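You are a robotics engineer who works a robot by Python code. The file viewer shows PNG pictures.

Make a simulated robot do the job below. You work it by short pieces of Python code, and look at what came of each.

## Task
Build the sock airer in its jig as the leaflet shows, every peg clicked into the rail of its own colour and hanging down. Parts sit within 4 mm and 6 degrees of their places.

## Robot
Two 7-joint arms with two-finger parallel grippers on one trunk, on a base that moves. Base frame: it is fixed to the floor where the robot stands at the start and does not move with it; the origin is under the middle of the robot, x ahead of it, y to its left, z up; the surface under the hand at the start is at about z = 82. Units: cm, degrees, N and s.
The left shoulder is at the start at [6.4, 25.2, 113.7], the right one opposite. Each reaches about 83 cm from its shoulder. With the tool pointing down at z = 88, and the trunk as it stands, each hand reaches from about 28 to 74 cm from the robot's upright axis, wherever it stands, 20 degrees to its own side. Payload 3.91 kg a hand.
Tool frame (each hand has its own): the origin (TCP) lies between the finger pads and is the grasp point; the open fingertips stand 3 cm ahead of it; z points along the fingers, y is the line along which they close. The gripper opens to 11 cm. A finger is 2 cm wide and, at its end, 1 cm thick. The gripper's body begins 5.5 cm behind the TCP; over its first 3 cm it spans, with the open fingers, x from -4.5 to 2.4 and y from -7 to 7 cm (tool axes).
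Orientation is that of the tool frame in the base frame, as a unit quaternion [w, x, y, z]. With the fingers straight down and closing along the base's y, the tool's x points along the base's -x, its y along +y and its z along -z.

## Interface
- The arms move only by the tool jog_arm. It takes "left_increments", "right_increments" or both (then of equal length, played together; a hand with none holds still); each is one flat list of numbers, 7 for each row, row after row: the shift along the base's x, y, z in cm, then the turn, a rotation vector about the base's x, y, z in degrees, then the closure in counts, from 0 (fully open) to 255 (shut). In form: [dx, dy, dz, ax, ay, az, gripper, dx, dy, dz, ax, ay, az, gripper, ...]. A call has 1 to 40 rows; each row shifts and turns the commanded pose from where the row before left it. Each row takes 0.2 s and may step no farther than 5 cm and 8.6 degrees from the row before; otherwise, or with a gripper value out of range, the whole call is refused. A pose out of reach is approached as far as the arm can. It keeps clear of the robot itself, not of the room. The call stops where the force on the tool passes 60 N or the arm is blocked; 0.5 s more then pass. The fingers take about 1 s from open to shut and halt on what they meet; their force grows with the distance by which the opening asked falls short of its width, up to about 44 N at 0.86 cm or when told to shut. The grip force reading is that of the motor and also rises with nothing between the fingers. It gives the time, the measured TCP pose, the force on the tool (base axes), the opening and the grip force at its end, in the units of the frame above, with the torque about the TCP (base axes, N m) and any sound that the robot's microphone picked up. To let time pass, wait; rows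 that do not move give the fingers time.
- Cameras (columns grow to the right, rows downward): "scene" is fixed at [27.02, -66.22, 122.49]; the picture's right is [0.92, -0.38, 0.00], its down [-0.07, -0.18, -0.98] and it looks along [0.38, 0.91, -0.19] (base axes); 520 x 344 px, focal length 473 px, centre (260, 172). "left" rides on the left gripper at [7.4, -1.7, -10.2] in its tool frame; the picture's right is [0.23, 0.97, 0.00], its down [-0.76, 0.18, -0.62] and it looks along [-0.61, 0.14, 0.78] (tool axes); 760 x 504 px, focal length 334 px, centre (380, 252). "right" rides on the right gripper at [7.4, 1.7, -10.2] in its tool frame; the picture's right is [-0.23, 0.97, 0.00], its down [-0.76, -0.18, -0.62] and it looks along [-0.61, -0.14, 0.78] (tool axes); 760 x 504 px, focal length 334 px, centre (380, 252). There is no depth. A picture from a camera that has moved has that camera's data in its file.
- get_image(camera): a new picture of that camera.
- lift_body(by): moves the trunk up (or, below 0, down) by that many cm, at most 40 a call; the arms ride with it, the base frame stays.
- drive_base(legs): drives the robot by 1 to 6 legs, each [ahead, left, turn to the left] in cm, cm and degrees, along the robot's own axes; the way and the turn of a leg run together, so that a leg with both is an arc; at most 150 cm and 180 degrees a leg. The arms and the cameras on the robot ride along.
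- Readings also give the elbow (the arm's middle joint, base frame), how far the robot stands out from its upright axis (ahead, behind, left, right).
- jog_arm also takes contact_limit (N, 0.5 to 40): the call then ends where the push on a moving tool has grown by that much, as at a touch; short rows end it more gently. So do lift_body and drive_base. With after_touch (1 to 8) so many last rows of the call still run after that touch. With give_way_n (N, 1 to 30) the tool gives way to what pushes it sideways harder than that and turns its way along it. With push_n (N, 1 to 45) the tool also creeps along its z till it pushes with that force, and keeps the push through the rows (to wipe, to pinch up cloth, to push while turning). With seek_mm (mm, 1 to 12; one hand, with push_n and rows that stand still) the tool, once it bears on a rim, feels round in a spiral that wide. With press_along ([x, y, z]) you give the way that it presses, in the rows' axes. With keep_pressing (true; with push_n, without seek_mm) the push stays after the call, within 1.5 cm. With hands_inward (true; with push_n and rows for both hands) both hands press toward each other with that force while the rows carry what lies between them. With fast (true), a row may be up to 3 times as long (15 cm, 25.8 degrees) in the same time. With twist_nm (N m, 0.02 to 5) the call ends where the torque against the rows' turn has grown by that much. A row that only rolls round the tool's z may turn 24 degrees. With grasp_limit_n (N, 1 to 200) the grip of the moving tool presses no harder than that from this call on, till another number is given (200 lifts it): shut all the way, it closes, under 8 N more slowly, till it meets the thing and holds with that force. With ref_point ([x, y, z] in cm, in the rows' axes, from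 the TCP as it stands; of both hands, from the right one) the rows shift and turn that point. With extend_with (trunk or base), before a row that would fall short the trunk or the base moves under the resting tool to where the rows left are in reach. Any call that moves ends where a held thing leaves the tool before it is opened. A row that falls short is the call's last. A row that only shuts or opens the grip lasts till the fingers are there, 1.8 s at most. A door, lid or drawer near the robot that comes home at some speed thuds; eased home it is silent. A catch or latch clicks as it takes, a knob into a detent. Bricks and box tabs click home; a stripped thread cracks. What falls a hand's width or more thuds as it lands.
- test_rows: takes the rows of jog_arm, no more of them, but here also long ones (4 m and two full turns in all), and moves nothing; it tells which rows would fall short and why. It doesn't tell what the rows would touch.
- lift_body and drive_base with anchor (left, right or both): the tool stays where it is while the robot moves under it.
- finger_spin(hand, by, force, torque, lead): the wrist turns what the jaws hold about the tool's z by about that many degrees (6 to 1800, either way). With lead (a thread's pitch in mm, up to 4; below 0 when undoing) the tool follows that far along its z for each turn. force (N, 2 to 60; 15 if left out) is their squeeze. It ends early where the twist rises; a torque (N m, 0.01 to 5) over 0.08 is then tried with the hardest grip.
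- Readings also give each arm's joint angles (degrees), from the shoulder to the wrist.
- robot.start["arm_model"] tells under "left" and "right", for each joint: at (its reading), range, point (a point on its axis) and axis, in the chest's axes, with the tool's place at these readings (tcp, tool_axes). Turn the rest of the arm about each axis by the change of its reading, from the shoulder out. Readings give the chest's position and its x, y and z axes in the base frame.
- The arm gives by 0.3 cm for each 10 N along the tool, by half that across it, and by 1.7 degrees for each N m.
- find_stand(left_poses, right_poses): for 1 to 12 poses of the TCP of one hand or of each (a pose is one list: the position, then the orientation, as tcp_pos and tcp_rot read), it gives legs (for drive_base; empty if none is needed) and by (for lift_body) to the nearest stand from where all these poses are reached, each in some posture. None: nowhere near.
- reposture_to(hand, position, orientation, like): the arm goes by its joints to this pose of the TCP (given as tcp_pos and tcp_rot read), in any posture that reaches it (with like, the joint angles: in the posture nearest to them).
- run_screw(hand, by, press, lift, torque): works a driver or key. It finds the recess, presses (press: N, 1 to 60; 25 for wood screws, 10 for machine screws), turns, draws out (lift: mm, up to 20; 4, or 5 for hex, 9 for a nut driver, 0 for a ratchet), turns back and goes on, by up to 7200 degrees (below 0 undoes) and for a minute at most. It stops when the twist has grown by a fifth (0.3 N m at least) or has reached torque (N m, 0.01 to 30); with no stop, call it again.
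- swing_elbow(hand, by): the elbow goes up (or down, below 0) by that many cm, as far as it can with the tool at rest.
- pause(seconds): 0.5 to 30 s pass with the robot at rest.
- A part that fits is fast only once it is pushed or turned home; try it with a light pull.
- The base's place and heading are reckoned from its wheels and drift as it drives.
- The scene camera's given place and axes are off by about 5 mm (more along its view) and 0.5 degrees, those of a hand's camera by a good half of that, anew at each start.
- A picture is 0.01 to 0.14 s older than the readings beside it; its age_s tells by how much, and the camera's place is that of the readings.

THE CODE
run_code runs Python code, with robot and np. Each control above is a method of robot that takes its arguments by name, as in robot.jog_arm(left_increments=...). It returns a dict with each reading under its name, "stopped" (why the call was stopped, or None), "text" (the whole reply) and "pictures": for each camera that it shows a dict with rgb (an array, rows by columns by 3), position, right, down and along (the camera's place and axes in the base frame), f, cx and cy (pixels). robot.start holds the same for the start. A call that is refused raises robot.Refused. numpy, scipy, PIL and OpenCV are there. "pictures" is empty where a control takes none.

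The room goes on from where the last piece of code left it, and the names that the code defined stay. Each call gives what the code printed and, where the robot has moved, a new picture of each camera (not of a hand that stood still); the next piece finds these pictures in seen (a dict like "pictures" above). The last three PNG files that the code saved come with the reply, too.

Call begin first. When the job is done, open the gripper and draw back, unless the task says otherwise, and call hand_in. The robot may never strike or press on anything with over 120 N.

Request:
begin()

```text
The code runs in /workdir/runs/start0.
time: 0.0
left_tcp_pos: [27.88, 33.07, 121.56]
left_tcp_rot: [0.0, 0.0, 1.0, 0.0]
left_wrist_force: [0.7, 0.4, 0.5]
left_torque: [-0.01, 0.01, -0.02]
left_opening: 11.01
left_grip_force: 0.1
left_joint angles: [36.0, 120.6, 31.9, 124.2, -40.5, 101.6, -133.8]
left_elbow: [6.03, 52.87, 132.3]
right_tcp_pos: [43.23, 0.82, 115.87]
right_tcp_rot: [0.0, 0.0, 1.0, 0.001]
right_wrist_force: [0.6, 0.5, -0.4]
right_torque: [0.05, 0.0, 0.08]
right_opening: 10.99
right_grip_force: 0.1
right_joint angles: [139.5, 10.5, -81.1, 89.3, -67.3, 102.5, -96.9]
right_elbow: [36.99, -28.47, 126.82]
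trunk travel left (down, up): [-40.0, 11.4]
robot x, y, heading: [-0.12, -0.28, -0.2]
stands out: [47.9, 29.1, 61.1, 34.6]
chest position: [4.61, -0.05, 114.56]
chest axes: [[0.8926, 0.0, -0.4508], [0.0, 1.0, 0.0], [0.4508, 0.0, 0.8926]]
at 0 s; pictures: scene, right, left
```

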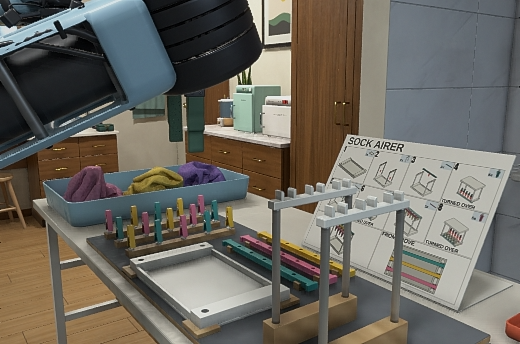

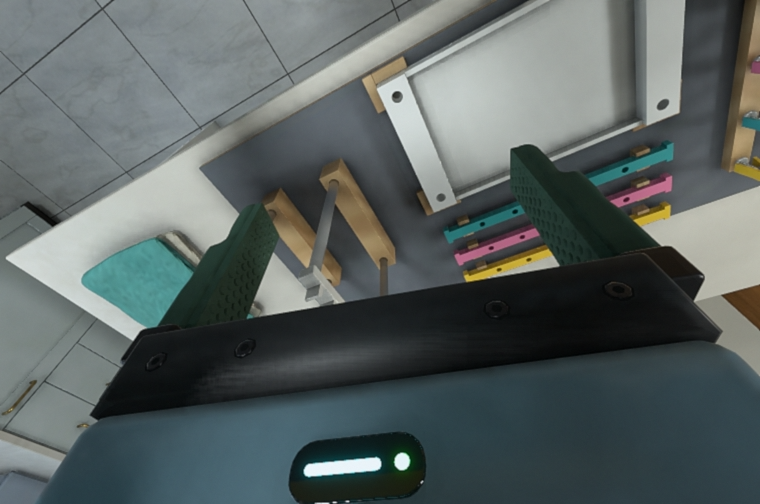

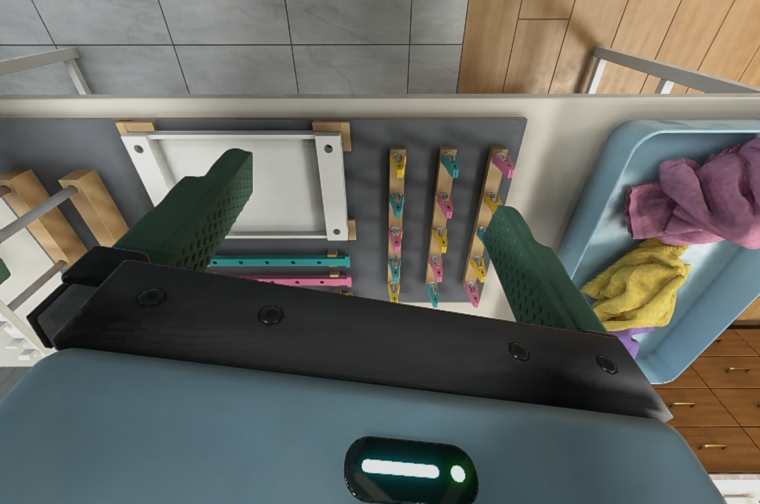

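```python
import numpy as np, cv2
from PIL import Image
print(robot.start.keys())
for k,v in robot.start['pictures'].items():
    print(k,{kk:(np.round(vv,3) if kk!='rgb' else vv.shape) for kk,vv in v.items()})
print(robot.start['arm_model'])
def save(img,name,scale=1,crop=None):
    if crop is not None:
        x0,y0,x1,y1=crop; img=img[y0:y1,x0:x1]
    if scale!=1:
        img=cv2.resize(img,None,fx=scale,fy=scale,interpolation=cv2.INTER_CUBIC)
    Image.fromarray(img).save(name)
save(robot.start['pictures']['scene']['rgb'],'a.png',5,(300,125,520,320))
save(robot.start['pictures']['scene']['rgb'],'b.png',4,(80,160,430,344))
```

```text
dict_keys(['stopped', 'text', 'time', 'left_tcp_pos', 'left_tcp_rot', 'left_wrist_force', 'left_torque', 'left_opening', 'left_grip_force', 'left_joint angles', 'left_elbow', 'right_tcp_pos', 'right_tcp_rot', 'right_wrist_force', 'right_torque', 'right_opening', 'right_grip_force', 'right_joint angles', 'right_elbow', 'trunk travel left (down, up)', 'robot x, y, heading', 'stands out', 'chest position', 'chest axes', 'pictures', 'arm_model'])
scene {'position': array([ 27.02, -66.22, 122.49]), 'right': array([ 0.923, -0.385,  0.   ]), 'down': array([-0.074, -0.177, -0.981]), 'along': array([ 0.378,  0.906, -0.192]), 'f': np.float64(472.6), 'cx': np.float64(260.0), 'cy': np.float64(172.0), 'age_s': np.float64(0.044), 'rgb': (344, 520, 3)}
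right {'position': array([ 35.72,   2.73, 126.05]), 'right': array([0.226, 0.974, 0.   ]), 'down': array([ 0.761, -0.177,  0.624]), 'along': array([ 0.608, -0.141, -0.782]), 'f': np.float64(333.8), 'cx': np.float64(380.0), 'cy': np.float64(252.0), 'age_s': np.float64(0.014), 'rgb': (504, 760, 3)}
left {'position': array([ 20.45,  31.36, 131.92]), 'right': array([-0.226,  0.974,  0.001]), 'down': array([0.761, 0.176, 0.624]), 'along': array([ 0.608,  0.142, -0.781]), 'f': np.float64(333.8), 'cx': np.float64(380.0), 'cy': np.float64(252.0), 'age_s': np.float64(0.044), 'rgb': (504, 760, 3)}
{'left': {'at': [36.02, 120.61, 31.94, 124.19, -40.5, 101.64, -133.84], 'range': [[-66.0, 170.0], [-23.0, 147.0], [-147.0, 147.0], [2.0, 144.0], [-164.0, 164.0], [-115.0, 115.0], [-172.0, 172.0]], 'point': [[2.0, 18.2, 0.0], [2.0, 25.2, 0.0], [-0.99, 33.79, 4.11], [-6.71, 53.03, 16.31], [-1.69, 47.77, 23.57], [9.06, 33.01, 33.72], [11.54, 33.01, 28.81]], 'axis': [[0.0, -1.0, 0.0], [0.8089, 0.0, 0.588], [0.2994, -0.8607, -0.4119], [0.8574, 0.4321, -0.2796], [-0.5145, 0.7065, -0.486], [0.6439, 0.6926, 0.3251], [-0.4508, 0.0001, 0.8926]], 'slides': [False, False, False, False, False, False, False], 'tcp': [17.63, 33.01, 16.76], 'tool_axes': [[-0.8926, 0.0001, -0.4508], [0.0002, 1.0, 0.0], [0.4508, -0.0001, -0.8926]]}, 'right': {'at': [139.54, 10.48, -81.1, 89.33, -67.27, 102.5, -96.86], 'range': [[-66.0, 170.0], [-23.0, 147.0], [-147.0, 147.0], [2.0, 144.0], [-164.0, 164.0], [-115.0, 115.0], [-172.0, 172.0]], 'point': [[2.0, -18.2, 0.0], [2.0, -25.2, 0.0], [8.37, -27.02, 7.47], [23.23, -28.34, 25.61], [25.21, -19.39, 30.26], [25.34, 0.86, 35.4], [27.82, 0.86, 30.49]], 'axis': [[0.0, -1.0, 0.0], [0.7609, 0.0, -0.6489], [0.638, -0.1819, 0.7482], [-0.77, -0.1522, 0.6196], [0.0063, 0.9693, 0.2459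], [-0.886, 0.1194, -0.448], [0.4513, 0.0002, -0.8924]], 'slides': [False, False, False, False, False, False, False], 'tcp': [33.91, 0.86, 18.45], 'tool_axes': [[-0.8924, -0.0001, -0.4513], [-0.0002, 1.0, 0.0001], [0.4513, 0.0002, -0.8924]]}}
at 0 s; pictures: a.png, b.png
```

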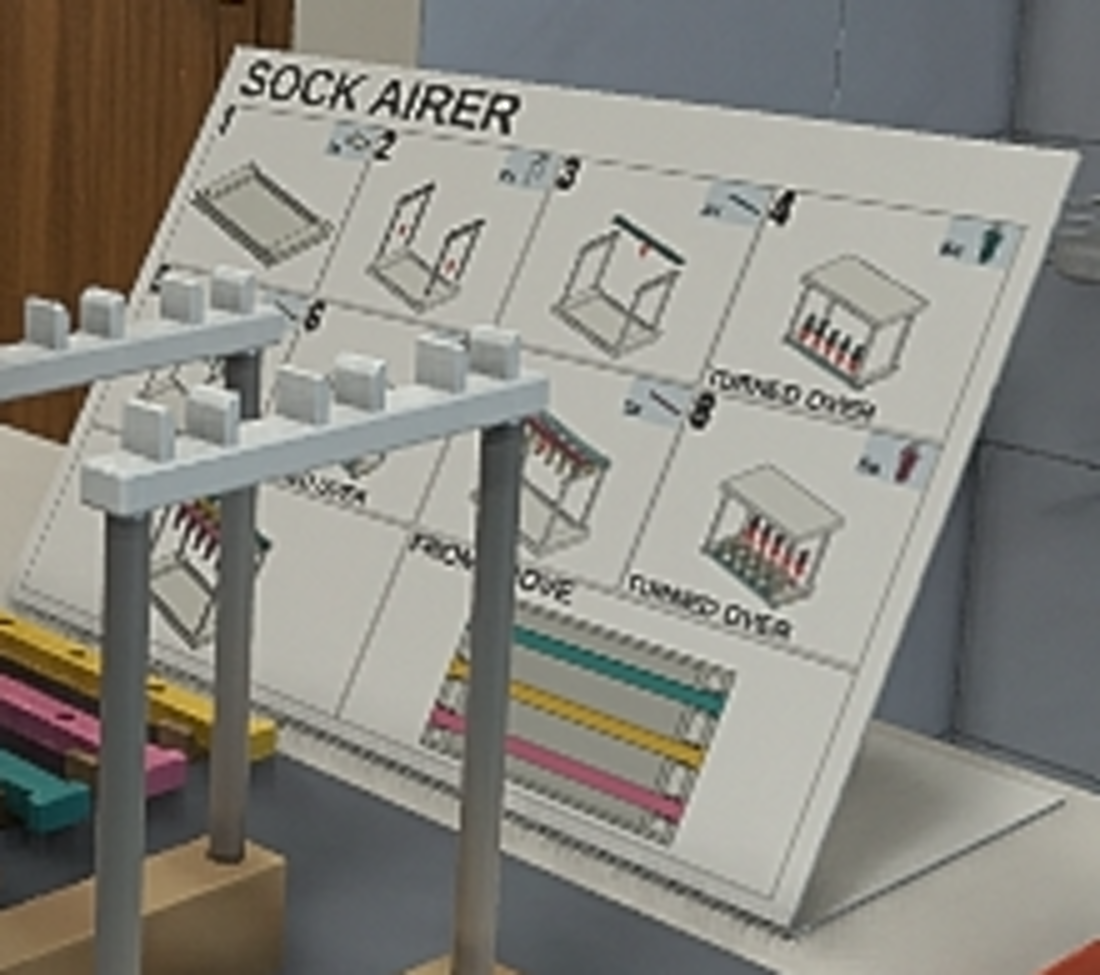

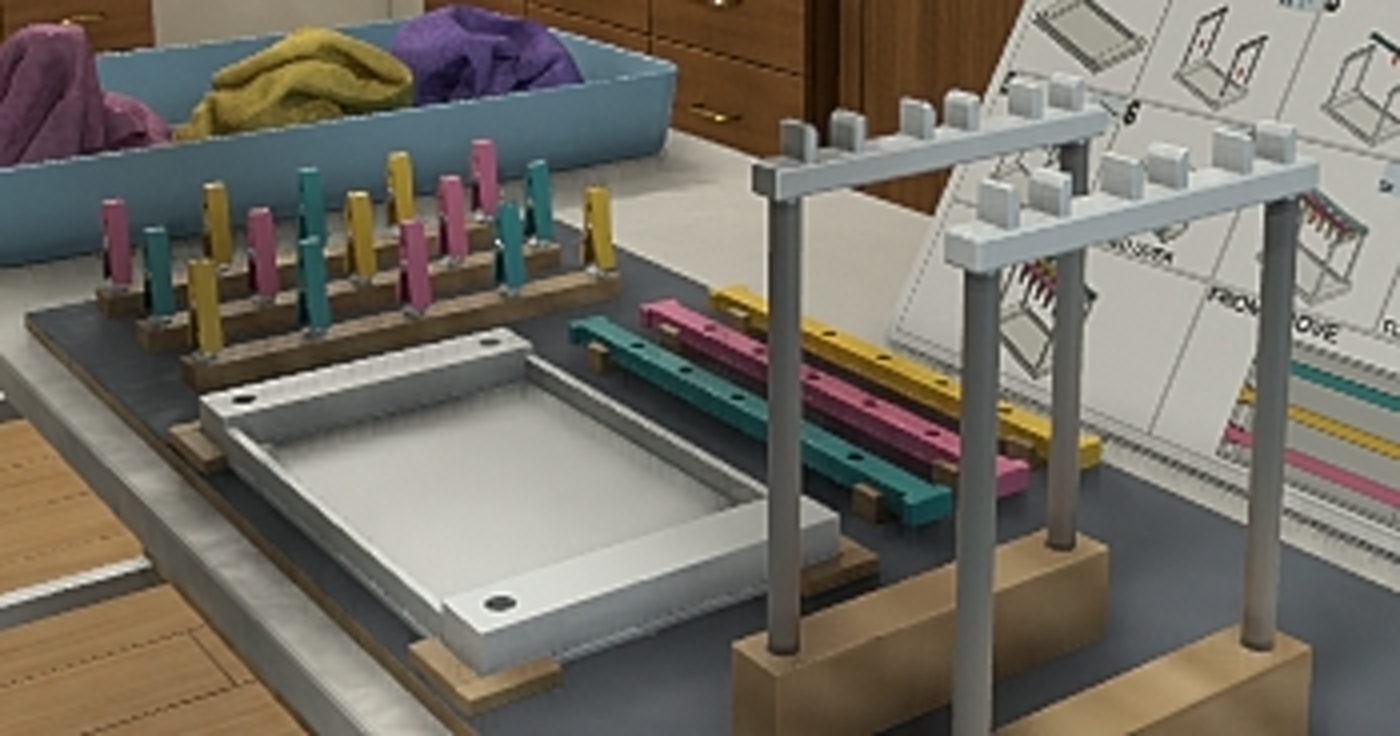

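```python
from scipy.spatial.transform import Rotation as Rot
np.set_printoptions(precision=2,suppress=True,linewidth=160)
def ray(p,u,v):
    d=np.array(p['along'])+np.array(p['right'])*(u-p['cx'])/p['f']+np.array(p['down'])*(v-p['cy'])/p['f']
    return np.array(p['position'],float),d/np.linalg.norm(d)
def onz(p,u,v,z):
    o,d=ray(p,u,v); return o+d*(z-o[2])/d[2]
def onplane(p,u,v,ax,val):
    o,d=ray(p,u,v); return o+d*(val-o[ax])/d[ax]
def proj(p,X):
    X=np.array(X,float)-np.array(p['position'])
    z=X@np.array(p['along'])
    return np.stack([p['cx']+p['f']*(X@np.array(p['right']))/z,p['cy']+p['f']*(X@np.array(p['down']))/z],-1)
def tri(*obs):
    A=np.zeros((3,3));b=np.zeros(3);rs=[]
    for p,u,v in obs:
        o,d=ray(p,u,v);M=np.eye(3)-np.outer(d,d);A+=M;b+=M@o;rs.append((o,M))
    X=np.linalg.solve(A,b)
    return X,np.array([np.linalg.norm(M@(X-o)) for o,M in rs])
S0=robot.start['pictures']
sc,L0,R0=S0['scene'],S0['left'],S0['right']
print('tray holes')
print(tri((L0,139,149),(R0,397,96),(sc,205,311)))
print(tri((L0,328,149),(R0,663,104),(sc,141,260)))
print(tri((R0,441,197),(sc,278,289)))
print(tri((L0,336,232),(sc,202,245.5)))
for n,(u,v) in dict(lf_bl=(302,246),lf_br=(458,312),board_c=(87,239),fr=(324,330)).items():
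    print(n,onz(sc,u,v,82))
print(onz(L0,526,118,82),onz(R0,201,167,82))
print('frame tops',tri((R0,312,290),(sc,279,196)))
```

```text
tray holes
(array([45.79,  2.32, 85.85]), array([0.05, 0.22, 0.19]))
(array([43.51, 28.15, 87.7 ]), array([4.17, 8.2 , 4.03]))
(array([60.2 ,  5.73, 85.41]), array([0.37, 0.37]))
(array([53.69, 31.54, 86.07]), array([0.07, 0.07]))
lf_bl [79.56 32.69 82.  ]
lf_br [89.34 -8.14 82.  ]
board_c [30.62 58.77 82.  ]
fr [64.26 -4.34 82.  ]
[30.29 55.43 82.  ] [ 49.42 -26.23  82.  ]
frame tops (array([ 54.22,  -7.46, 106.19]), array([0.28, 0.28]))
at 0 s; pictures: none, as the robot has not moved
```

```python
ST=dict(robot.start)
GR={'left':0,'right':0}
def upd(r):
    global ST
    ST.update({k:v for k,v in r.items()}); return r
def q2R(q): return Rot.from_quat([q[1],q[2],q[3],q[0]])
def R2q(R):
    q=R.as_quat(); return [q[3],q[0],q[1],q[2]]
def pos(h): return np.array(ST[h+'_tcp_pos'],float)
def rot(h): return q2R(ST[h+'_tcp_rot'])
DOWN=q2R([0,0,1,0])
def Rz(a): return Rot.from_euler('z',a,degrees=True)
def Ry(a): return Rot.from_euler('y',a,degrees=True)
def Rx(a): return Rot.from_euler('x',a,degrees=True)
def mkrows(p0,R0,p1,R1,g,step=3.0,astep=7.0,nmin=1):
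    dp=np.array(p1,float)-p0; rv=(R1*R0.inv()).as_rotvec(degrees=True)
    n=int(max(nmin,np.ceil(np.linalg.norm(dp)/step),np.ceil(np.linalg.norm(rv)/astep)))
    return [list(dp/n)+list(rv/n)+[g] for _ in range(n)]
def flat(rows): return [float(x) for r in rows for x in r]
def status(h,r=None):
    r=r or ST
    print(h,'t=%.1f'%r['time'],'p',np.array(r[h+'_tcp_pos']),'F',np.array(r[h+'_wrist_force']),'T',np.array(r[h+'_torque']),'open',r[h+'_opening'],'gf',r[h+'_grip_force'],'stop:',r.get('stopped'), 'sound:',[l for l in r['text'].split('\n') if 'sound' in l.lower() or 'heard' in l.lower()])
def jog(h,rows,**kw):
    r=None
    for i in range(0,len(rows),40):
        r=upd(robot.jog_arm(**{h+'_increments':flat(rows[i:i+40])},**kw))
        if r['stopped']: break
    GR[h]=rows[-1][6]
    return r
def goto(h,p=None,R=None,g=None,step=3.0,astep=7.0,quiet=False,**kw):
    p=pos(h) if p is None else np.array(p,float); R=rot(h) if R is None else R
    g=GR[h] if g is None else g
    r=jog(h,mkrows(pos(h),rot(h),p,R,g,step,astep),**kw)
    if not quiet:
        status(h); print('   err',pos(h)-p,'rot',(rot(h)*R.inv()).as_rotvec(degrees=True),'q',ST[h+'_joint angles'])
    return r
def test(h,*poses):
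    p0,R0=pos(h),rot(h);rows=[]
    for p,R in poses:
        rows+=mkrows(p0,R0,p,R,GR[h],step=500,astep=500); p0,R0=np.array(p,float),R
    r=robot.test_rows(**{h+'_increments':flat(rows)}); print(r['text']); return r
def pic(c):
    r=robot.get_image(camera=c); return r['pictures'][c]
test('right',([38,-25,120],DOWN))
test('left',([45,25,120],Rz(13)*Ry(-45)*DOWN),([62,12,114],Rz(13)*Ry(-45)*DOWN))
```

```text
every row is in reach
left hand would fall short: row 2 (row 2: joint 2 at its end (1 is at the shoulder); short by 5.9 cm and 0.0 degrees; another posture of the arm reaches the last pose; with extend_with the robot looks for a place from which the rows are in reach)
at 0 s; pictures: scene
```

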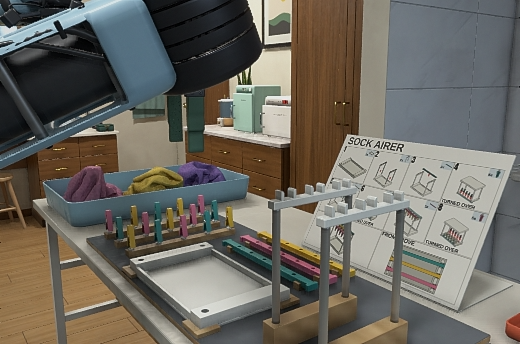

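```python
r=test('right',([52,4,118],Rz(13)*Ry(-45)*DOWN),([62,9,114],Rz(13)*Ry(-45)*DOWN))
r=test('right',([52,4,118],Rz(25)*Ry(-45)*DOWN),([62,9,114],Rz(25)*Ry(-45)*DOWN))
r=test('left',([55,25,118],Rz(0)*Ry(-45)*DOWN),([62,18,114],Rz(0)*Ry(-45)*DOWN))
```

```text
every row is in reach
every row is in reach
every row is in reach
at 0 s; pictures: scene
```

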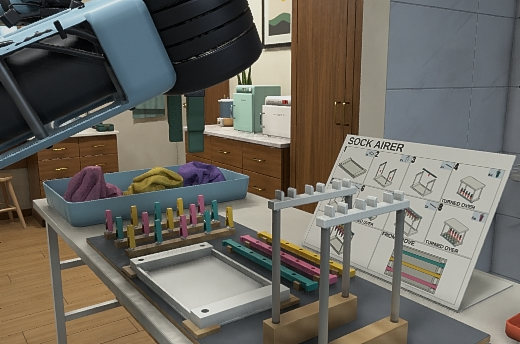

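```python
goto('right',[52,6,120],Rz(25)*Ry(-40)*DOWN)
goto('right',[63,11,117],Rz(25)*Ry(-40)*DOWN)
p=pic('right')
save(np.ascontiguousarray(p['rgb'][::-1,::-1]),'a.png',2)
```

```text
right t=1.9 p [ 51.92   6.08 119.89] F [0.6 1.1 0.3] T [ 0.   -0.01 -0.03] open 10.99 gf 0.0 stop: None sound: []
   err [-0.08  0.08 -0.11] rot [ 0.   -0.14  0.06] q [140.9, 11.5, -81.8, 94.3, -100.1, 80.8, -118.6]
right t=3.5 p [ 63.    10.8  116.94] F [-0.4 -0.4 -0.3] T [ 0.02  0.   -0.01] open 10.99 gf 0.0 stop: None sound: []
   err [ 0.   -0.2  -0.06] rot [ 0.02  0.13 -0.15] q [135.1, -2.6, -84.8, 62.2, -102.5, 72.3, -136.4]
at 3 s; pictures: scene, right, a.png
```

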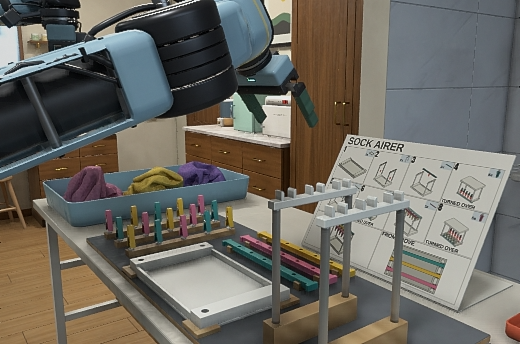

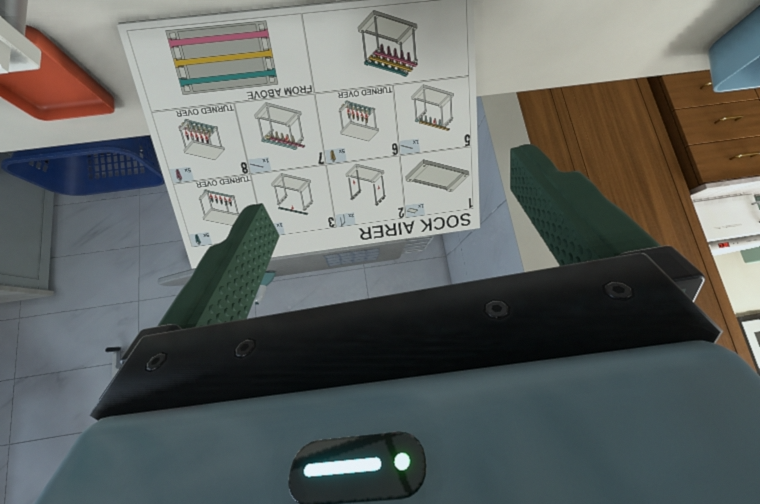

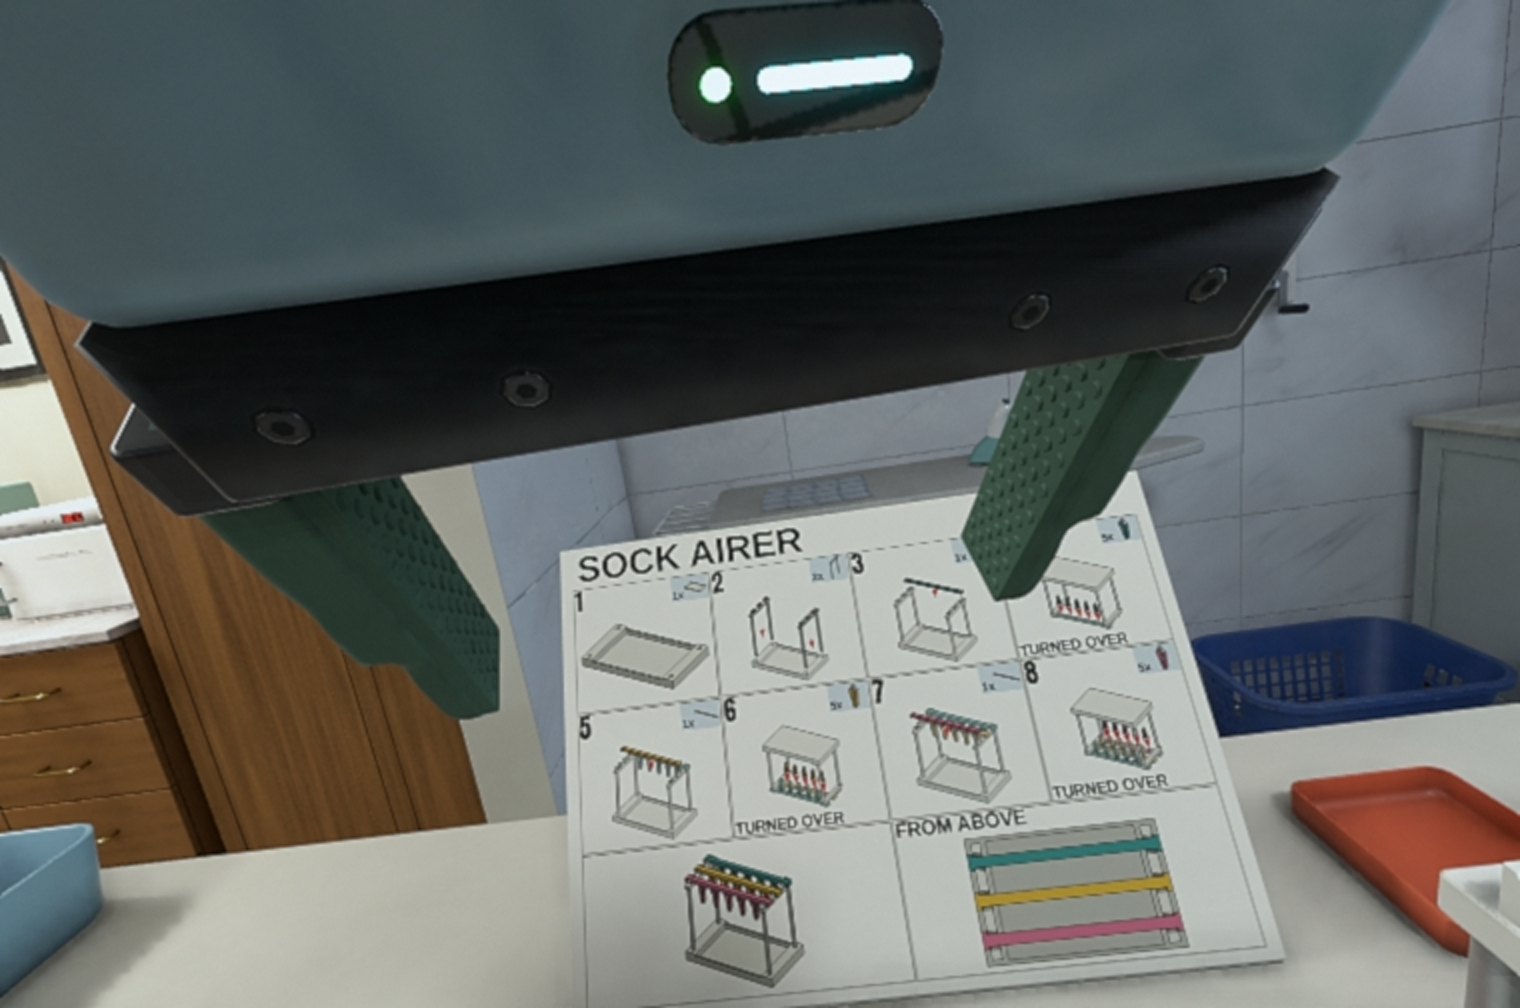

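```python
P1=p
def unflip(u,v,s=2): return (759.5-(u+0.5)/s+0.5-0.5, 503.5-(v+0.5)/s+0.5-0.5)
print('TL',tri((P1,*unflip(561,551)),(sc,347.5,134.5)))
print('TR',tri((P1,*unflip(1138,473)),(sc,516,155.5)))
print('BR',tri((P1,*unflip(1283,960)),(sc,458.5,311)))
print(P1['position'])
```

```text
TL (array([ 93.6 ,  35.8 , 108.57]), array([0.23, 0.23]))
TR (array([102.92,  -5.51, 108.63]), array([0.27, 0.27]))
BR (array([88.54, -8.76, 82.45]), array([0.26, 0.26]))
[ 51.04   7.26 120.25]
at 3 s; pictures: none, as the robot has not moved
```

```python
Rv=Rz(25)*Ry(-48)*DOWN
r=test('right',([74,14,114],Rv))
r=test('right',([78,12,110],Rv))
r=test('right',([80,5,110],Rv))
```

```text
right hand would fall short: row 1 (row 1: the arm would meet the robot's body; short by 5.2 cm and 4.0 degrees; no clear posture reaches the last pose from here; it does with the base 10.0 cm ahead and 0.0 to the left; with extend_with the robot looks for a place from which the rows are in reach)
right hand would fall short: row 1 (row 1: the arm would meet the robot's body; short by 7.5 cm and 4.0 degrees; no clear posture reaches the last pose from here; it does with the base 10.0 cm ahead and 0.0 to the left; with extend_with the robot looks for a place from which the rows are in reach)
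right hand would fall short: row 1 (row 1: the arm would meet the robot's body; short by 4.3 cm and 2.0 degrees; no clear posture reaches the last pose from here; it does with the base 10.0 cm ahead and 0.0 to the left; with extend_with the robot looks for a place from which the rows are in reach)
at 3 s; pictures: scene
```

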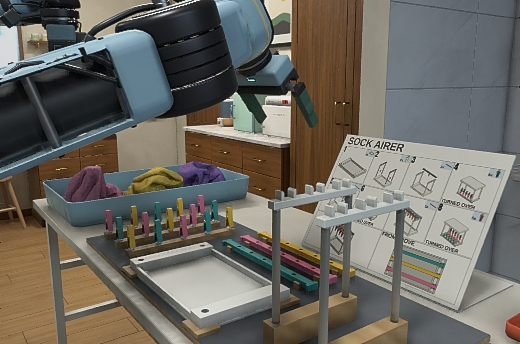

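```python
goto('right',[52,0,122],Rz(25)*Ry(-30)*DOWN)
goto('right',[42,-22,122],Rz(13)*DOWN)
Rv=Rz(0)*Ry(-48)*DOWN
r=test('left',([55,28,120],Rv),([78,16,112],Rv))
```

```text
right t=5.1 p [ 51.95   0.08 122.03] F [-1.6  0.2  0.7] T [0.01 0.03 0.  ] open 10.99 gf 0.1 stop: None sound: []
   err [-0.05  0.08  0.03] rot [-0.08 -0.17 -0.04] q [142.9, 16.9, -79.3, 90.5, -88.2, 88.5, -128.4]
right t=7.3 p [ 42.08 -21.92 121.99] F [ 0.5 -0.1  0.6] T [-0.03 -0.01  0.02] open 10.99 gf 0.1 stop: None sound: []
   err [ 0.08  0.08 -0.01] rot [-0.01  0.11  0.33] q [149.4, 43.8, -83.3, 101.4, -59.1, 112.5, -128.0]
left hand would fall short: row 2 (row 2: joint 2 at its end (1 is at the shoulder); short by 8.8 cm and 0.0 degrees; another posture of the arm reaches the last pose; with extend_with the robot looks for a place from which the rows are in reach)
at 7 s; pictures: scene, right
```

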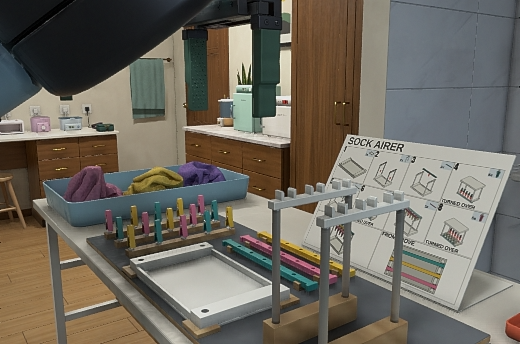

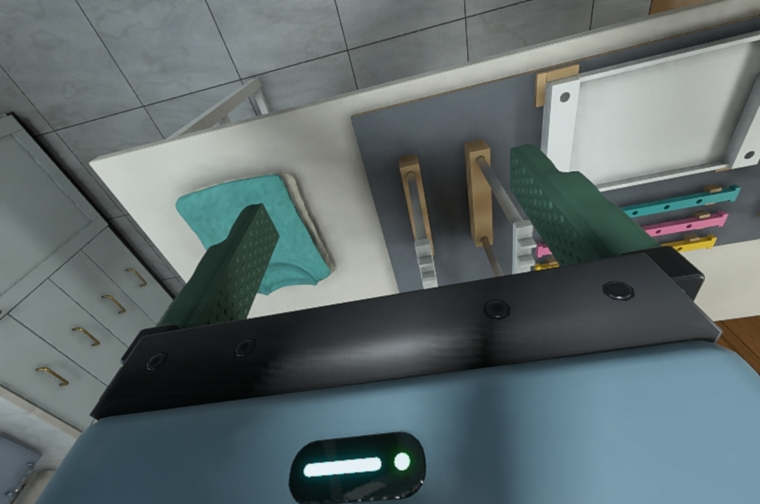

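```python
from scipy.optimize import least_squares
AM=robot.start['arm_model']
def chest():
    return np.array(ST['chest position'],float),np.array(ST['chest axes'],float).T
def fk(h,q,ch=None,allp=False):
    m=AM[h]; c,C=ch or chest()
    R=np.eye(3);t=np.zeros(3);pts=[]
    for i in range(7):
        a=np.array(m['axis'][i]);a=a/np.linalg.norm(a);p=np.array(m['point'][i])
        pts.append(c+C@(R@p+t))
        th=np.radians(q[i]-m['at'][i]);K=np.array([[0,-a[2],a[1]],[a[2],0,-a[0]],[-a[1],a[0],0]])
        Ri=np.eye(3)+np.sin(th)*K+(1-np.cos(th))*K@K
        t=R@(p-Ri@p)+t;R=R@Ri
    P=c+C@(R@np.array(m['tcp'])+t); T=C@R@np.array(m['tool_axes']).T
    return (P,T,np.array(pts)) if allp else (P,T)
for h in ['left','right']:
    P,T,pts=fk(h,ST[h+'_joint angles'],allp=True)
    print(P,pos(h));print(T,'\n',rot(h).as_matrix());print(pts,ST[h+'_elbow'])
print(ST['chest position'],ST['chest axes'],ST['robot x, y, heading'])
def ik(h,p,R,q0,ch=None,w=0.002):
    rg=np.array(AM[h]['range']);Rm=R.as_matrix();q0=np.clip(q0,rg[:,0]+1,rg[:,1]-1)
    def f(q):
        P,T=fk(h,q,ch)
        return np.r_[P-p,Rot.from_matrix(T@Rm.T).as_rotvec()*30,w*(q-q0)]
    s=least_squares(f,q0,bounds=(rg[:,0],rg[:,1]),max_nfev=60)
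    return s.x,np.linalg.norm(s.fun[:6])
def margin(h,q):
    rg=np.array(AM[h]['range']);return np.minimum(q-rg[:,0],rg[:,1]-q)
def iks(h,p,R,n=20,ch=None,seed=0):
    rg=np.array(AM[h]['range']);rs=np.random.RandomState(seed);out=[]
    for i in range(n):
        q,e=ik(h,np.array(p,float),R,rs.uniform(rg[:,0],rg[:,1]),ch,w=0.0005)
        if e<0.1: out.append(q)
    out.sort(key=lambda q:-margin(h,q).min())
    return out
for q in iks('left',[60,22,120],Rv):
    print(q.round(0),margin('left',q).min().round(0),fk('left',q,allp=True)[2][3])
```

```text
[ 27.91  33.01 121.57] [ 27.86  33.07 121.56]
[[-1.  0. -0.]
 [ 0.  1.  0.]
 [ 0.  0. -1.]] 
 [[-1.  0.  0.]
 [ 0.  1.  0.]
 [ 0.  0. -1.]]
[[  6.44  18.19 113.6 ]
 [  6.44  25.19 113.6 ]
 [  5.62  33.77 118.63]
 [  6.01  52.99 132.13]
 [ 13.76  47.73 136.35]
 [ 27.94  32.98 140.58]
 [ 27.93  32.99 135.07]] [6.07, 52.94, 132.02]
[ 42.18 -21.91 122.07] [ 42.08 -21.92 121.99]
[[-0.97 -0.23 -0.  ]
 [-0.23  0.97  0.  ]
 [ 0.    0.   -1.  ]] 
 [[-0.97 -0.23 -0.  ]
 [-0.23  0.97 -0.  ]
 [ 0.    0.   -1.  ]]
[[  6.45 -18.21 113.6 ]
 [  6.45 -25.21 113.6 ]
 [ 12.52 -32.12 117.47]
 [ 28.25 -46.09 127.91]
 [ 34.15 -39.45 133.08]
 [ 42.22 -21.91 141.06]
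 [ 42.2  -21.91 135.56]] [28.45, -46.14, 127.95]
[4.66, -0.01, 114.5] [[0.8919, 0.0, -0.4522], [-0.0001, 1.0, 0.0], [0.4522, 0.0, 0.8919]] [-0.12, -0.28, -0.2]
[ 134.   45.  -78.  105. -114.   85. -122.] 30.0 [ 30.86  46.56 121.57]
[ 111.   36.  -47.  105.   51. -103.   48.] 12.0 [ 34.75  42.92 112.94]
[-26. 135.  76. 105.  76. -71.  63.] 12.0 [ 27.53  46.45 128.41]
[ 106.   31.  -38.  105.   44. -108.   43.] 7.0 [ 35.85  40.69 110.29]
[ -8. 143.  50. 105.  87. -54.  66.] 4.0 [ 23.93  43.54 135.36]
[ -2. 147.  42. 105.  91. -48.  67.] 0.0 [ 22.61  41.64 137.77]
[  -2.  147.   42.  105.  -89.   48. -113.] 0.0 [ 22.61  41.64 137.77]
[ -2. 147.  42. 105.  91. -48.  67.] 0.0 [ 22.61  41.64 137.77]
[ 100.   22.  -27.  105. -147.  115. -146.] 0.0 [ 37.13  36.64 106.99]
[ 100.   22.  -27.  105. -147.  115. -146.] 0.0 [ 37.13  36.64 106.99]
at 7 s; pictures: none, as the robot has not moved
```

```python
def repost(h,p,R,like=None):
    kw={} if like is None else dict(like=[float(x) for x in like])
    r=upd(robot.reposture_to(hand=h,position=[float(x) for x in p],orientation=[float(x) for x in R2q(R)],**kw))
    status(h); print('   q',ST[h+'_joint angles'],'elbow',ST[h+'_elbow']); return r
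goto('left',[35,33,128],DOWN)
r=repost('left',[56,25,124],Rv,[134,45,-78,105,-114,85,-122])
print(r['text'])
r=test('left',([78,16,112],Rv))
```

```text
left t=8.6 p [ 35.03  32.8  128.  ] F [ 0.5 -0.6 -0.8] T [ 0.04  0.02 -0.02] open 11.01 gf 0.1 stop: None sound: []
   err [ 0.03 -0.2   0.  ] rot [ 0.    0.   -0.11] q [23.7, 133.1, 37.4, 102.7, -39.1, 103.9, -144.5]
Traceback (most recent call last):
  File "code10", line 7, in <module>
    r=repost('left',[56,25,124],Rv,[134,45,-78,105,-114,85,-122])
  File "code10", line 4, in repost
    r=upd(robot.reposture_to(hand=h,position=[float(x) for x in p],orientation=[float(x) for x in R2q(R)],**kw))
          ~~~~~~~~~~~~~~~~~~^^^^^^^^^^^^^^^^^^^^^^^^^^^^^^^^^^^^^^^^^^^^^^^^^^^^^^^^^^^^^^^^^^^^^^^^^^^^^^^^^^^
Refused: it found no way there; nothing moved
at 9 s; pictures: scene, left
```

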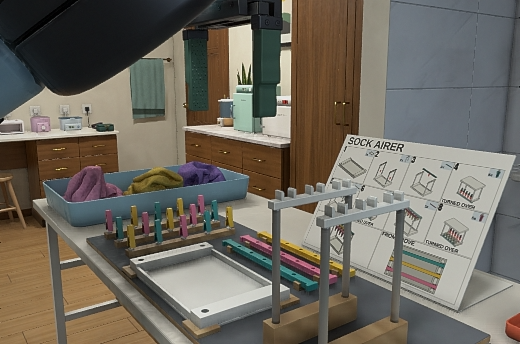

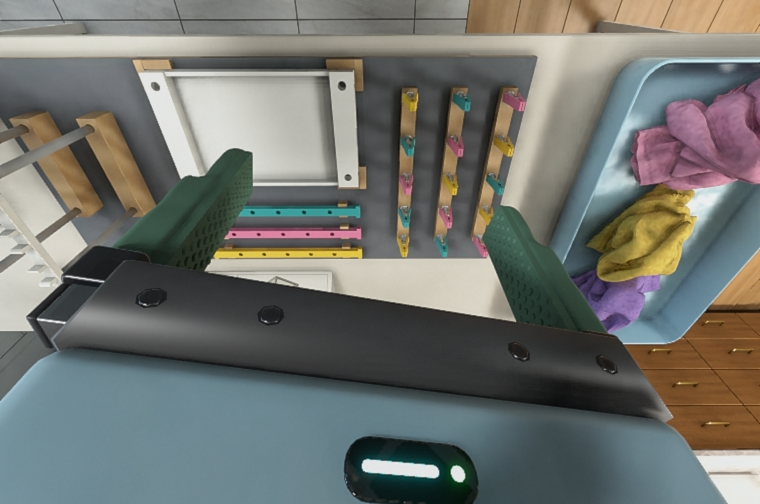

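```python
LP1=seen['left']
q0=np.array(ST['left_joint angles'])
for tgt in ([35,45,128],[30,55,128],[40,40,128]):
    print(tgt)
    for q in iks('left',tgt,DOWN,n=25):
        path=np.array([fk('left',q0+(q-q0)*s)[0] for s in np.linspace(0,1,11)])
        a,b=path[0],path[-1];d=(b-a)/np.linalg.norm(b-a)
        dev=np.linalg.norm((path-a)-np.outer((path-a)@d,d),axis=1).max()
        print(q.round(0),margin('left',q).min().round(0),fk('left',q,allp=True)[2][3],'dev',dev.round(1),'zmin',path[:,2].min().round(1))
```

```text
[35, 45, 128]
[  35.  133.   13.   94.  136. -105.   12.] 10.0 [  6.02  48.91 137.11] dev 29.5 zmin 128.0
[  33.  128.   20.   94.  132. -109.   16.] 6.0 [  7.05  50.68 135.18] dev 30.0 zmin 128.0
[  35.  133.   13.   94.  -44.  105. -168.] 4.0 [  6.05  48.97 137.05] dev 0.7 zmin 128.0
[  35.  133.   13.   94.  -44.  105. -168.] 4.0 [  6.01  48.88 137.14] dev 0.7 zmin 128.0
[163. -20.  85.  94.  44. 105.  98.] 3.0 [ 28.81  16.51 136.88] dev 34.5 zmin 116.0
[  30.  124.   27.   94.  129. -112.   19.] 3.0 [  8.12  51.95 133.52] dev 30.4 zmin 128.0
[  28.  122.   31.   94.  -52.  114. -159.] 1.0 [  8.7   52.51 132.69] dev 0.6 zmin 128.0
[ 150.  -17.   69.   94. -128. -115.  -91.] 0.0 [ 33.09  17.87 132.41] dev 38.6 zmin 119.1
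[170. -20.  95.  94.  39. 100. 104.] 0.0 [ 26.03  16.5  139.25] dev 36.9 zmin 114.4
[ 150.  -17.   69.   94. -127. -115.  -91.] 0.0 [ 33.13  17.89 132.36] dev 38.6 zmin 119.1
[ 150.  -17.   69.   94. -127. -115.  -91.] 0.0 [ 33.13  17.89 132.36] dev 38.6 zmin 119.1
[  27.  122.   32.   94.  -53.  115. -158.] 0.0 [  8.94  52.71 132.37] dev 0.6 zmin 128.0
[150. -17.  69.  94.  53. 115.  89.] 0.0 [ 33.13  17.89 132.37] dev 30.5 zmin 118.3
[  27.  122.   32.   94.  127. -115.   22.] 0.0 [  8.94  52.71 132.37] dev 30.7 zmin 128.0
[  27.  122.   32.   94.  127. -115.   22.] 0.0 [  8.94  52.71 132.37] dev 30.7 zmin 128.0
[  27.  122.   32.   94.  127. -115.   22.] 0.0 [  8.94  52.71 132.37] dev 30.7 zmin 128.0
[ 150.  -17.   69.   94. -127. -115.  -91.] 0.0 [ 33.13  17.89 132.36] dev 38.6 zmin 119.1
[30, 55, 128]
[163.  -4.  79.  87.  44. 103.  87.] 7.0 [ 29.4   25.52 137.89] dev 32.2 zmin 117.2
[ 156.   -3.   71.   87. -131. -108.  -98.] 7.0 [ 31.68  26.41 135.48] dev 39.0 zmin 119.0
[  47.  130.   -2.   87.  128. -111.   -4.] 4.0 [  2.08  50.89 134.48] dev 31.3 zmin 128.0
[  47.  126.    2.   87.  126. -114.   -1.] 1.0 [  2.59  52.01 133.13] dev 31.7 zmin 128.0
[149.   0.  62.  87.  56. 115.  77.] 0.0 [ 33.85  28.01 132.53] dev 28.6 zmin 120.0
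[ 149.    0.   62.   87. -124. -115. -103.] 0.0 [ 33.88  28.04 132.48] dev 37.7 zmin 121.8
[ 149.    0.   62.   87. -124. -115. -103.] 0.0 [ 33.88  28.04 132.48] dev 37.7 zmin 121.8
[ 149.    0.   62.   87. -124. -115. -103.] 0.0 [ 33.88  28.04 132.48] dev 37.7 zmin 121.8
[  47.  124.    4.   87.  124. -115.   -0.] 0.0 [  2.87  52.5  132.49] dev 31.9 zmin 128.0
[170.  -5.  88.  87.  37.  98.  93.] 0.0 [ 26.44  25.06 140.38] dev 34.4 zmin 115.5
[ 43. 147. -19.  87. -36.  97. 162.] 0.0 [  1.8   44.12 140.72] dev 2.9 zmin 127.3
[40, 40, 128]
[  21.  135.   27.   90.  137. -103.   19.] 12.0 [ 11.53  47.62 137.83] dev 30.1 zmin 128.0
[  21.  135.   27.   90.  136. -103.   19.] 12.0 [ 11.55  47.66 137.78] dev 30.1 zmin 128.0
[  23.  138.   22.   90.  139. -101.   17.] 9.0 [ 10.98  46.62 138.82] dev 29.8 zmin 128.0
[  23.  138.   22.   90.  -41.  101. -163.] 9.0 [ 10.96  46.57 138.87] dev 0.5 zmin 128.0
[  16.  130.   37.   90.  -48.  108. -156.] 7.0 [ 12.96  49.51 135.55] dev 0.4 zmin 128.0
[   7.  124.   54.   90.  126. -115.   30.] 0.0 [ 15.26  51.33 132.44] dev 31.5 zmin 128.0
[   7.  124.   54.   90.  126. -115.   30.] 0.0 [ 15.26  51.33 132.44] dev 31.5 zmin 128.0
[   7.  124.   54.   90.  126. -115.   30.] 0.0 [ 15.26  51.33 132.44] dev 31.5 zmin 128.0
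at 9 s; pictures: none, as the robot has not moved
```

```python
Rv2=Ry(-65)*DOWN
r=test('left',([45,35,122],Rv2))
goto('left',[45,35,122],Rv2)
r=upd(robot.swing_elbow(hand='left',by=-22)); print(r['text'])
```

```text
every row is in reach
left t=10.9 p [ 44.97  35.26 122.11] F [1.  0.5 0.2] T [-0.01  0.04  0.  ] open 11.01 gf 0.0 stop: None sound: []
   err [-0.03  0.26  0.11] rot [ 0.   -0.19  0.  ] q [34.5, 102.3, 25.6, 137.7, -110.9, 63.7, -119.0]
time: 14.4
left_tcp_pos: [44.97, 35.04, 121.78]
left_tcp_rot: [0.537, 0.0, 0.844, 0.001]
left_wrist_force: [-0.3, -0.1, -1.8]
left_torque: [-0.01, -0.11, 0.02]
left_opening: 11.01
left_grip_force: 0.0
left_joint angles: [-47.2, 96.7, 114.5, 137.2, -112.2, 77.4, -124.9]
left_elbow: [12.86, 58.09, 115.61]
left hand out of reach, approached as far as the arm can: row 1
right_tcp_pos: [42.09, -21.85, 121.88]
right_tcp_rot: [-0.001, -0.116, 0.993, 0.0]
right_wrist_force: [1.0, 0.1, -1.8]
right_torque: [0.0, -0.02, 0.0]
right_opening: 10.99
right_grip_force: 0.1
right_joint angles: [150.6, 43.4, -83.3, 100.8, -58.6, 113.0, -128.0]
right_elbow: [28.03, -46.06, 127.49]
trunk travel left (down, up): [-39.2, 12.2]
robot x, y, heading: [-0.12, -0.28, -0.2]
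stands out: [48.1, 29.4, 64.9, 52.9]
chest position: [4.79, 0.06, 113.83]
chest axes: [[0.8873, 0.0, -0.4611], [0.0001, 1.0, 0.0], [0.4611, -0.0001, 0.8873]]
at 14 s; pictures: scene, left
```

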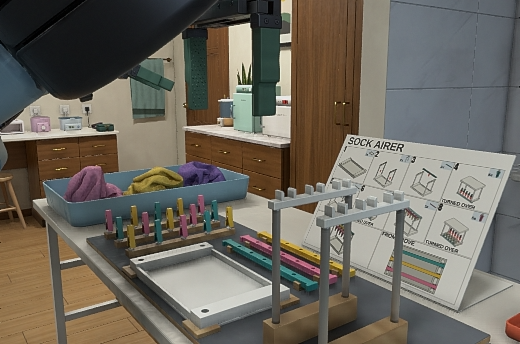

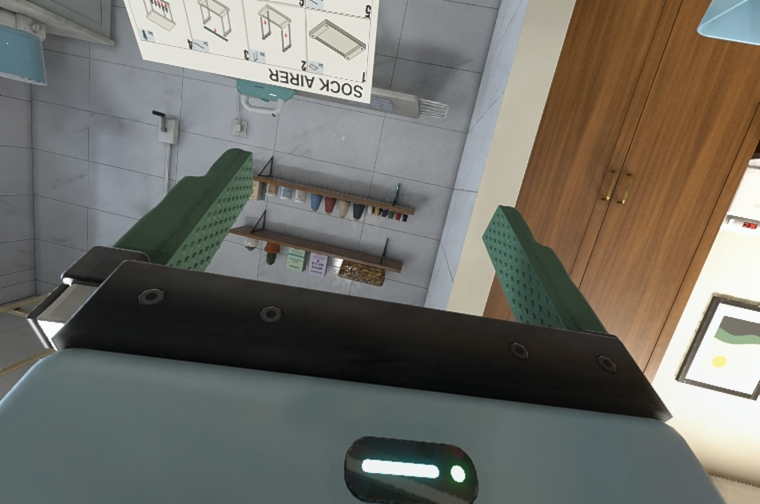

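```python
r=repost('left',pos('left'),rot('left'),[133,83.3,-65.5,137.2,-112.2,77.4,-124.9])
Rv=Ry(-48)*DOWN
r=test('left',([60,22,118],Rv),([78,16,112],Rv))
```

```text
left t=22.0 p [ 44.97  35.05 121.96] F [ 0.3 -0.3  0.9] T [0.03 0.02 0.  ] open 11.01 gf 0.1 stop: None sound: []
   q [-60.1, 97.1, 126.3, 138.1, -114.0, 78.4, -124.6] elbow [12.69, 57.82, 115.54]
left hand would fall short: row 2 (row 2: joint 2 at its end (1 is at the shoulder); short by 9.3 cm and 0.0 degrees; another posture of the arm reaches the last pose; with extend_with the robot looks for a place from which the rows are in reach)
at 22 s; pictures: scene, right
```

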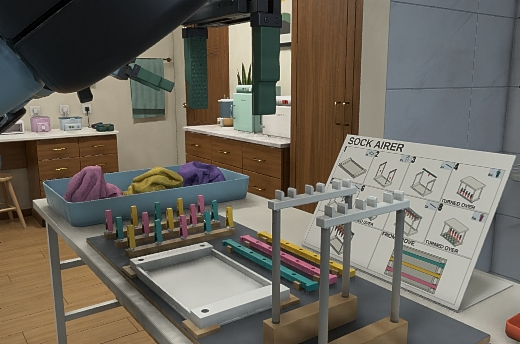

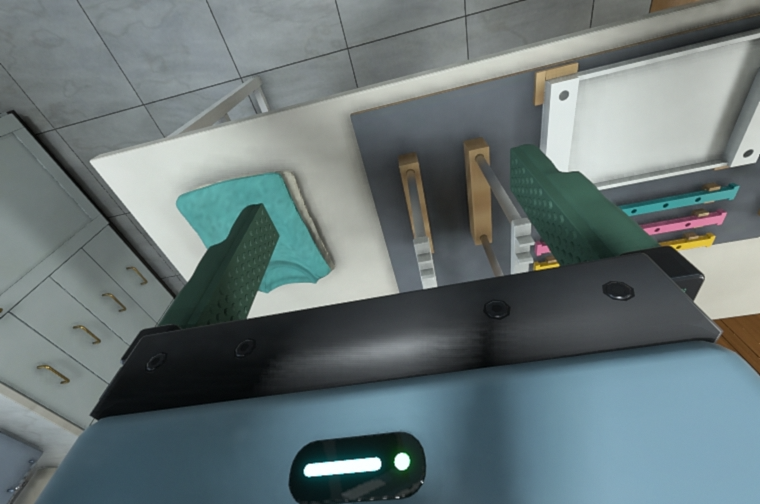

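```python
print(fk('left',[133,83.3,-65.5,137.2,-112.2,77.4,-124.9]))
print(fk('left',ST['left_joint angles']))
print(r['text'])
q0=np.array(ST['left_joint angles'])
for tgt,R in (([55,35,122],Rv2),([60,22,118],Rv),([70,20,116],Rv)):
    print(tgt)
    for q in iks('left',tgt,R,n=25):
        path=np.array([fk('left',q0+(q-q0)*s)[0] for s in np.linspace(0,1,11)])
        a,b=path[0],path[-1];d=(b-a)/np.linalg.norm(b-a)
        dev=np.linalg.norm((path-a)-np.outer((path-a)@d,d),axis=1).max()
        if q[5]>0: print(q.round(0),margin('left',q).min().round(0),fk('left',q,allp=True)[2][3],'dev',dev.round(1),'zmin',path[:,2].min().round(1))
```

```text
(array([ 44.79,  35.14, 123.08]), array([[-0.41, -0.  ,  0.91],
       [ 0.  ,  1.  ,  0.  ],
       [-0.91,  0.  , -0.41]]))
(array([ 44.95,  35.08, 121.99]), array([[-0.42, -0.01,  0.91],
       [ 0.  ,  1.  ,  0.01],
       [-0.91,  0.  , -0.42]]))
left hand would fall short: row 2 (row 2: joint 2 at its end (1 is at the shoulder); short by 9.3 cm and 0.0 degrees; another posture of the arm reaches the last pose; with extend_with the robot looks for a place from which the rows are in reach)
[55, 35, 122]
[ 111.   68.  -50.  121. -124.   77. -132.] 23.0 [ 20.93  55.26 113.95] dev 11.8 zmin 118.8
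[  85.   42.   -9.  121. -139.  101. -153.] 14.0 [ 29.23  47.14 102.97] dev 21.6 zmin 114.4
[  24.  136.   10.  121. -118.   28.  -98.] 11.0 [ 10.79  47.81 137.77] dev 12.9 zmin 118.6
[  84.   34.   -3.  121. -145.  106. -160.] 9.0 [ 31.25  43.71 101.15] dev 24.4 zmin 112.6
[ 97. -17.  32. 121. 161. 115. 140.] 0.0 [ 37.61  16.89 105.03] dev 34.2 zmin 98.7
[102. -23.  38. 121. 154. 112. 132.] 0.0 [ 37.25  13.89 107.51] dev 34.5 zmin 96.7
[60, 22, 118]
[ 131.   46.  -78.  106. -116.   85. -120.] 30.0 [ 30.86  46.9  120.37] dev 16.6 zmin 110.2
[ 145.   46.  -96.  106. -110.   75. -116.] 25.0 [ 28.77  47.09 125.22] dev 15.0 zmin 110.7
[  -4.  147.   40.  106.  -92.   46. -110.] 0.0 [ 23.05  41.67 137.4 ] dev 6.6 zmin 115.9
[  96.   21.  -25.  106. -150.  115. -148.] 0.0 [ 36.76  35.92 104.72] dev 26.6 zmin 102.7
[  96.   21.  -25.  106. -150.  115. -148.] 0.0 [ 36.76  35.92 104.72] dev 26.6 zmin 102.7
[70, 20, 116]
[ 134.   34.  -91.   83. -114.   70. -127.] 36.0 [ 34.38  41.2  122.31] dev 24.2 zmin 103.5
[ 146.   32. -110.   83. -104.   60. -123.] 24.0 [ 32.78  40.42 127.29] dev 21.8 zmin 103.5
[ 102.   18.  -34.   83. -151.   97. -151.] 13.0 [ 38.11  33.81 107.59] dev 34.4 zmin 97.9
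[ 97. -22.  19.  83. 153.  97. 165.] 1.0 [ 36.61  13.43 105.51] dev 37.8 zmin 93.0
[  97.    9.  -21.   83. -164.  101. -161.] 0.0 [ 38.42  29.41 105.06] dev 37.8 zmin 94.9
[ -38.  147.   77.   83. -107.   63. -124.] 0.0 [ 33.33  40.85 125.62] dev 0.8 zmin 115.9
[ 97. -23.  20.  83. 152.  97. 165.] 0.0 [ 36.53  13.13 105.66] dev 37.9 zmin 92.8
at 22 s; pictures: none, as the robot has not moved
```

```python
try:
    r=repost('left',[55,35,122],Rv2,[111,68,-50,121,-124,77,-132]); print(r['text'])
except Exception as e: print(e)
r=test('left',([60,22,118],Rv),([78,16,112],Rv))
```

```text
left t=29.4 p [ 55.03  35.04 122.02] F [-0.9  0.  -0.9] T [ 0.03 -0.02  0.01] open 11.01 gf 0.1 stop: None sound: []
   q [108.3, 67.7, -47.7, 121.0, -124.3, 78.0, -132.7] elbow [21.13, 55.16, 113.5]
time: 29.4
left_tcp_pos: [55.03, 35.04, 122.02]
left_tcp_rot: [0.537, 0.0, 0.844, -0.001]
left_wrist_force: [-0.9, 0.0, -0.9]
left_torque: [0.03, -0.02, 0.01]
left_opening: 11.01
left_grip_force: 0.1
left_joint angles: [108.3, 67.7, -47.7, 121.0, -124.3, 78.0, -132.7]
left_elbow: [21.13, 55.16, 113.5]
right_tcp_pos: [42.08, -21.92, 122.09]
right_tcp_rot: [-0.001, -0.116, 0.993, -0.001]
right_wrist_force: [0.0, -0.7, -0.5]
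right_torque: [0.02, 0.0, 0.02]
right_opening: 10.99
right_grip_force: 0.1
right_joint angles: [149.5, 43.8, -83.9, 101.6, -59.1, 112.2, -128.1]
right_elbow: [28.1, -46.06, 128.15]
trunk travel left (down, up): [-39.8, 11.6]
robot x, y, heading: [-0.12, -0.28, -0.2]
stands out: [58.2, 29.1, 62.8, 53.0]
chest position: [4.61, -0.06, 114.72]
chest axes: [[0.893, 0.0, -0.4501], [0.0, 1.0, 0.0], [0.4501, 0.0, 0.893]]
every row is in reach
at 29 s; pictures: scene, left
```

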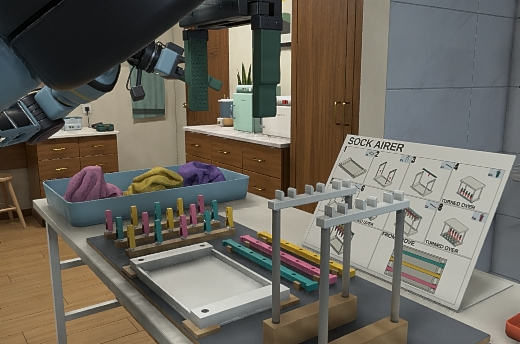

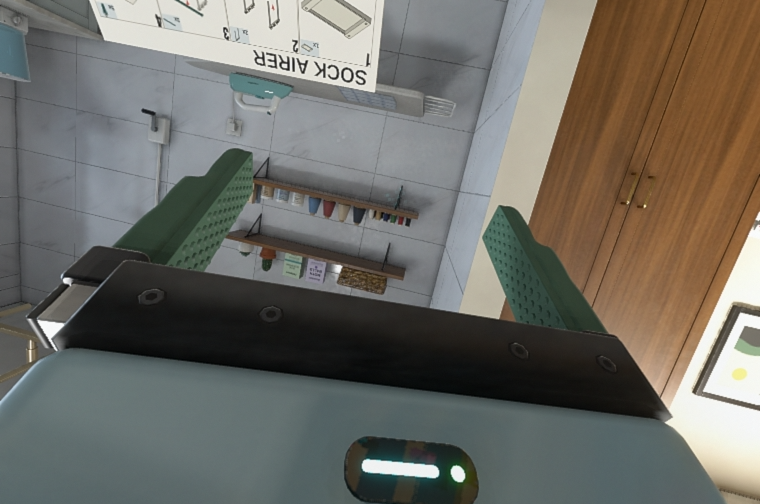

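```python
Rv=Ry(-40)*DOWN
goto('left',[60,22,118],Rv)
goto('left',[80,15,110],Rv)
p=pic('left')
def warp(p,O,ex,ey,W,H,res):
    xs,ys=np.meshgrid(np.arange(int(W*res))/res,np.arange(int(H*res))/res)
    X=np.array(O)+xs[...,None]*np.array(ex)+ys[...,None]*np.array(ey)
    uv=proj(p,X).astype(np.float32)-0.5
    return cv2.remap(p['rgb'],uv[...,0],uv[...,1],cv2.INTER_CUBIC)
TL=np.array([93.6,35.8,108.57]);TR=np.array([102.92,-5.51,108.63]);BR=np.array([88.54,-8.76,82.45])
lex=(TR-TL)/np.linalg.norm(TR-TL);ley=(BR-TR)/np.linalg.norm(BR-TR)
save(warp(p,TL-lex-ley,lex,ley,44,32,36),'a.png')
```

```text
left t=30.8 p [ 60.    21.85 117.99] F [-0.4  0.1  0. ] T [-0.03  0.    0.01] open 11.01 gf 0.1 stop: None sound: []
   err [ 0.   -0.15 -0.01] rot [0.11 0.23 0.04] q [117.8, 38.2, -57.3, 100.2, -118.4, 100.5, -129.4]
left t=32.8 p [ 79.83  15.19 110.  ] F [-0.3 -0.2 -0.3] T [-0.01 -0.02 -0.04] open 11.01 gf 0.0 stop: None sound: []
   err [-0.17  0.19  0.  ] rot [ 0.15 -0.35 -0.07] q [120.1, 5.4, -66.0, 33.6, -126.7, 69.6, -153.3]
at 33 s; pictures: scene, left, a.png
```

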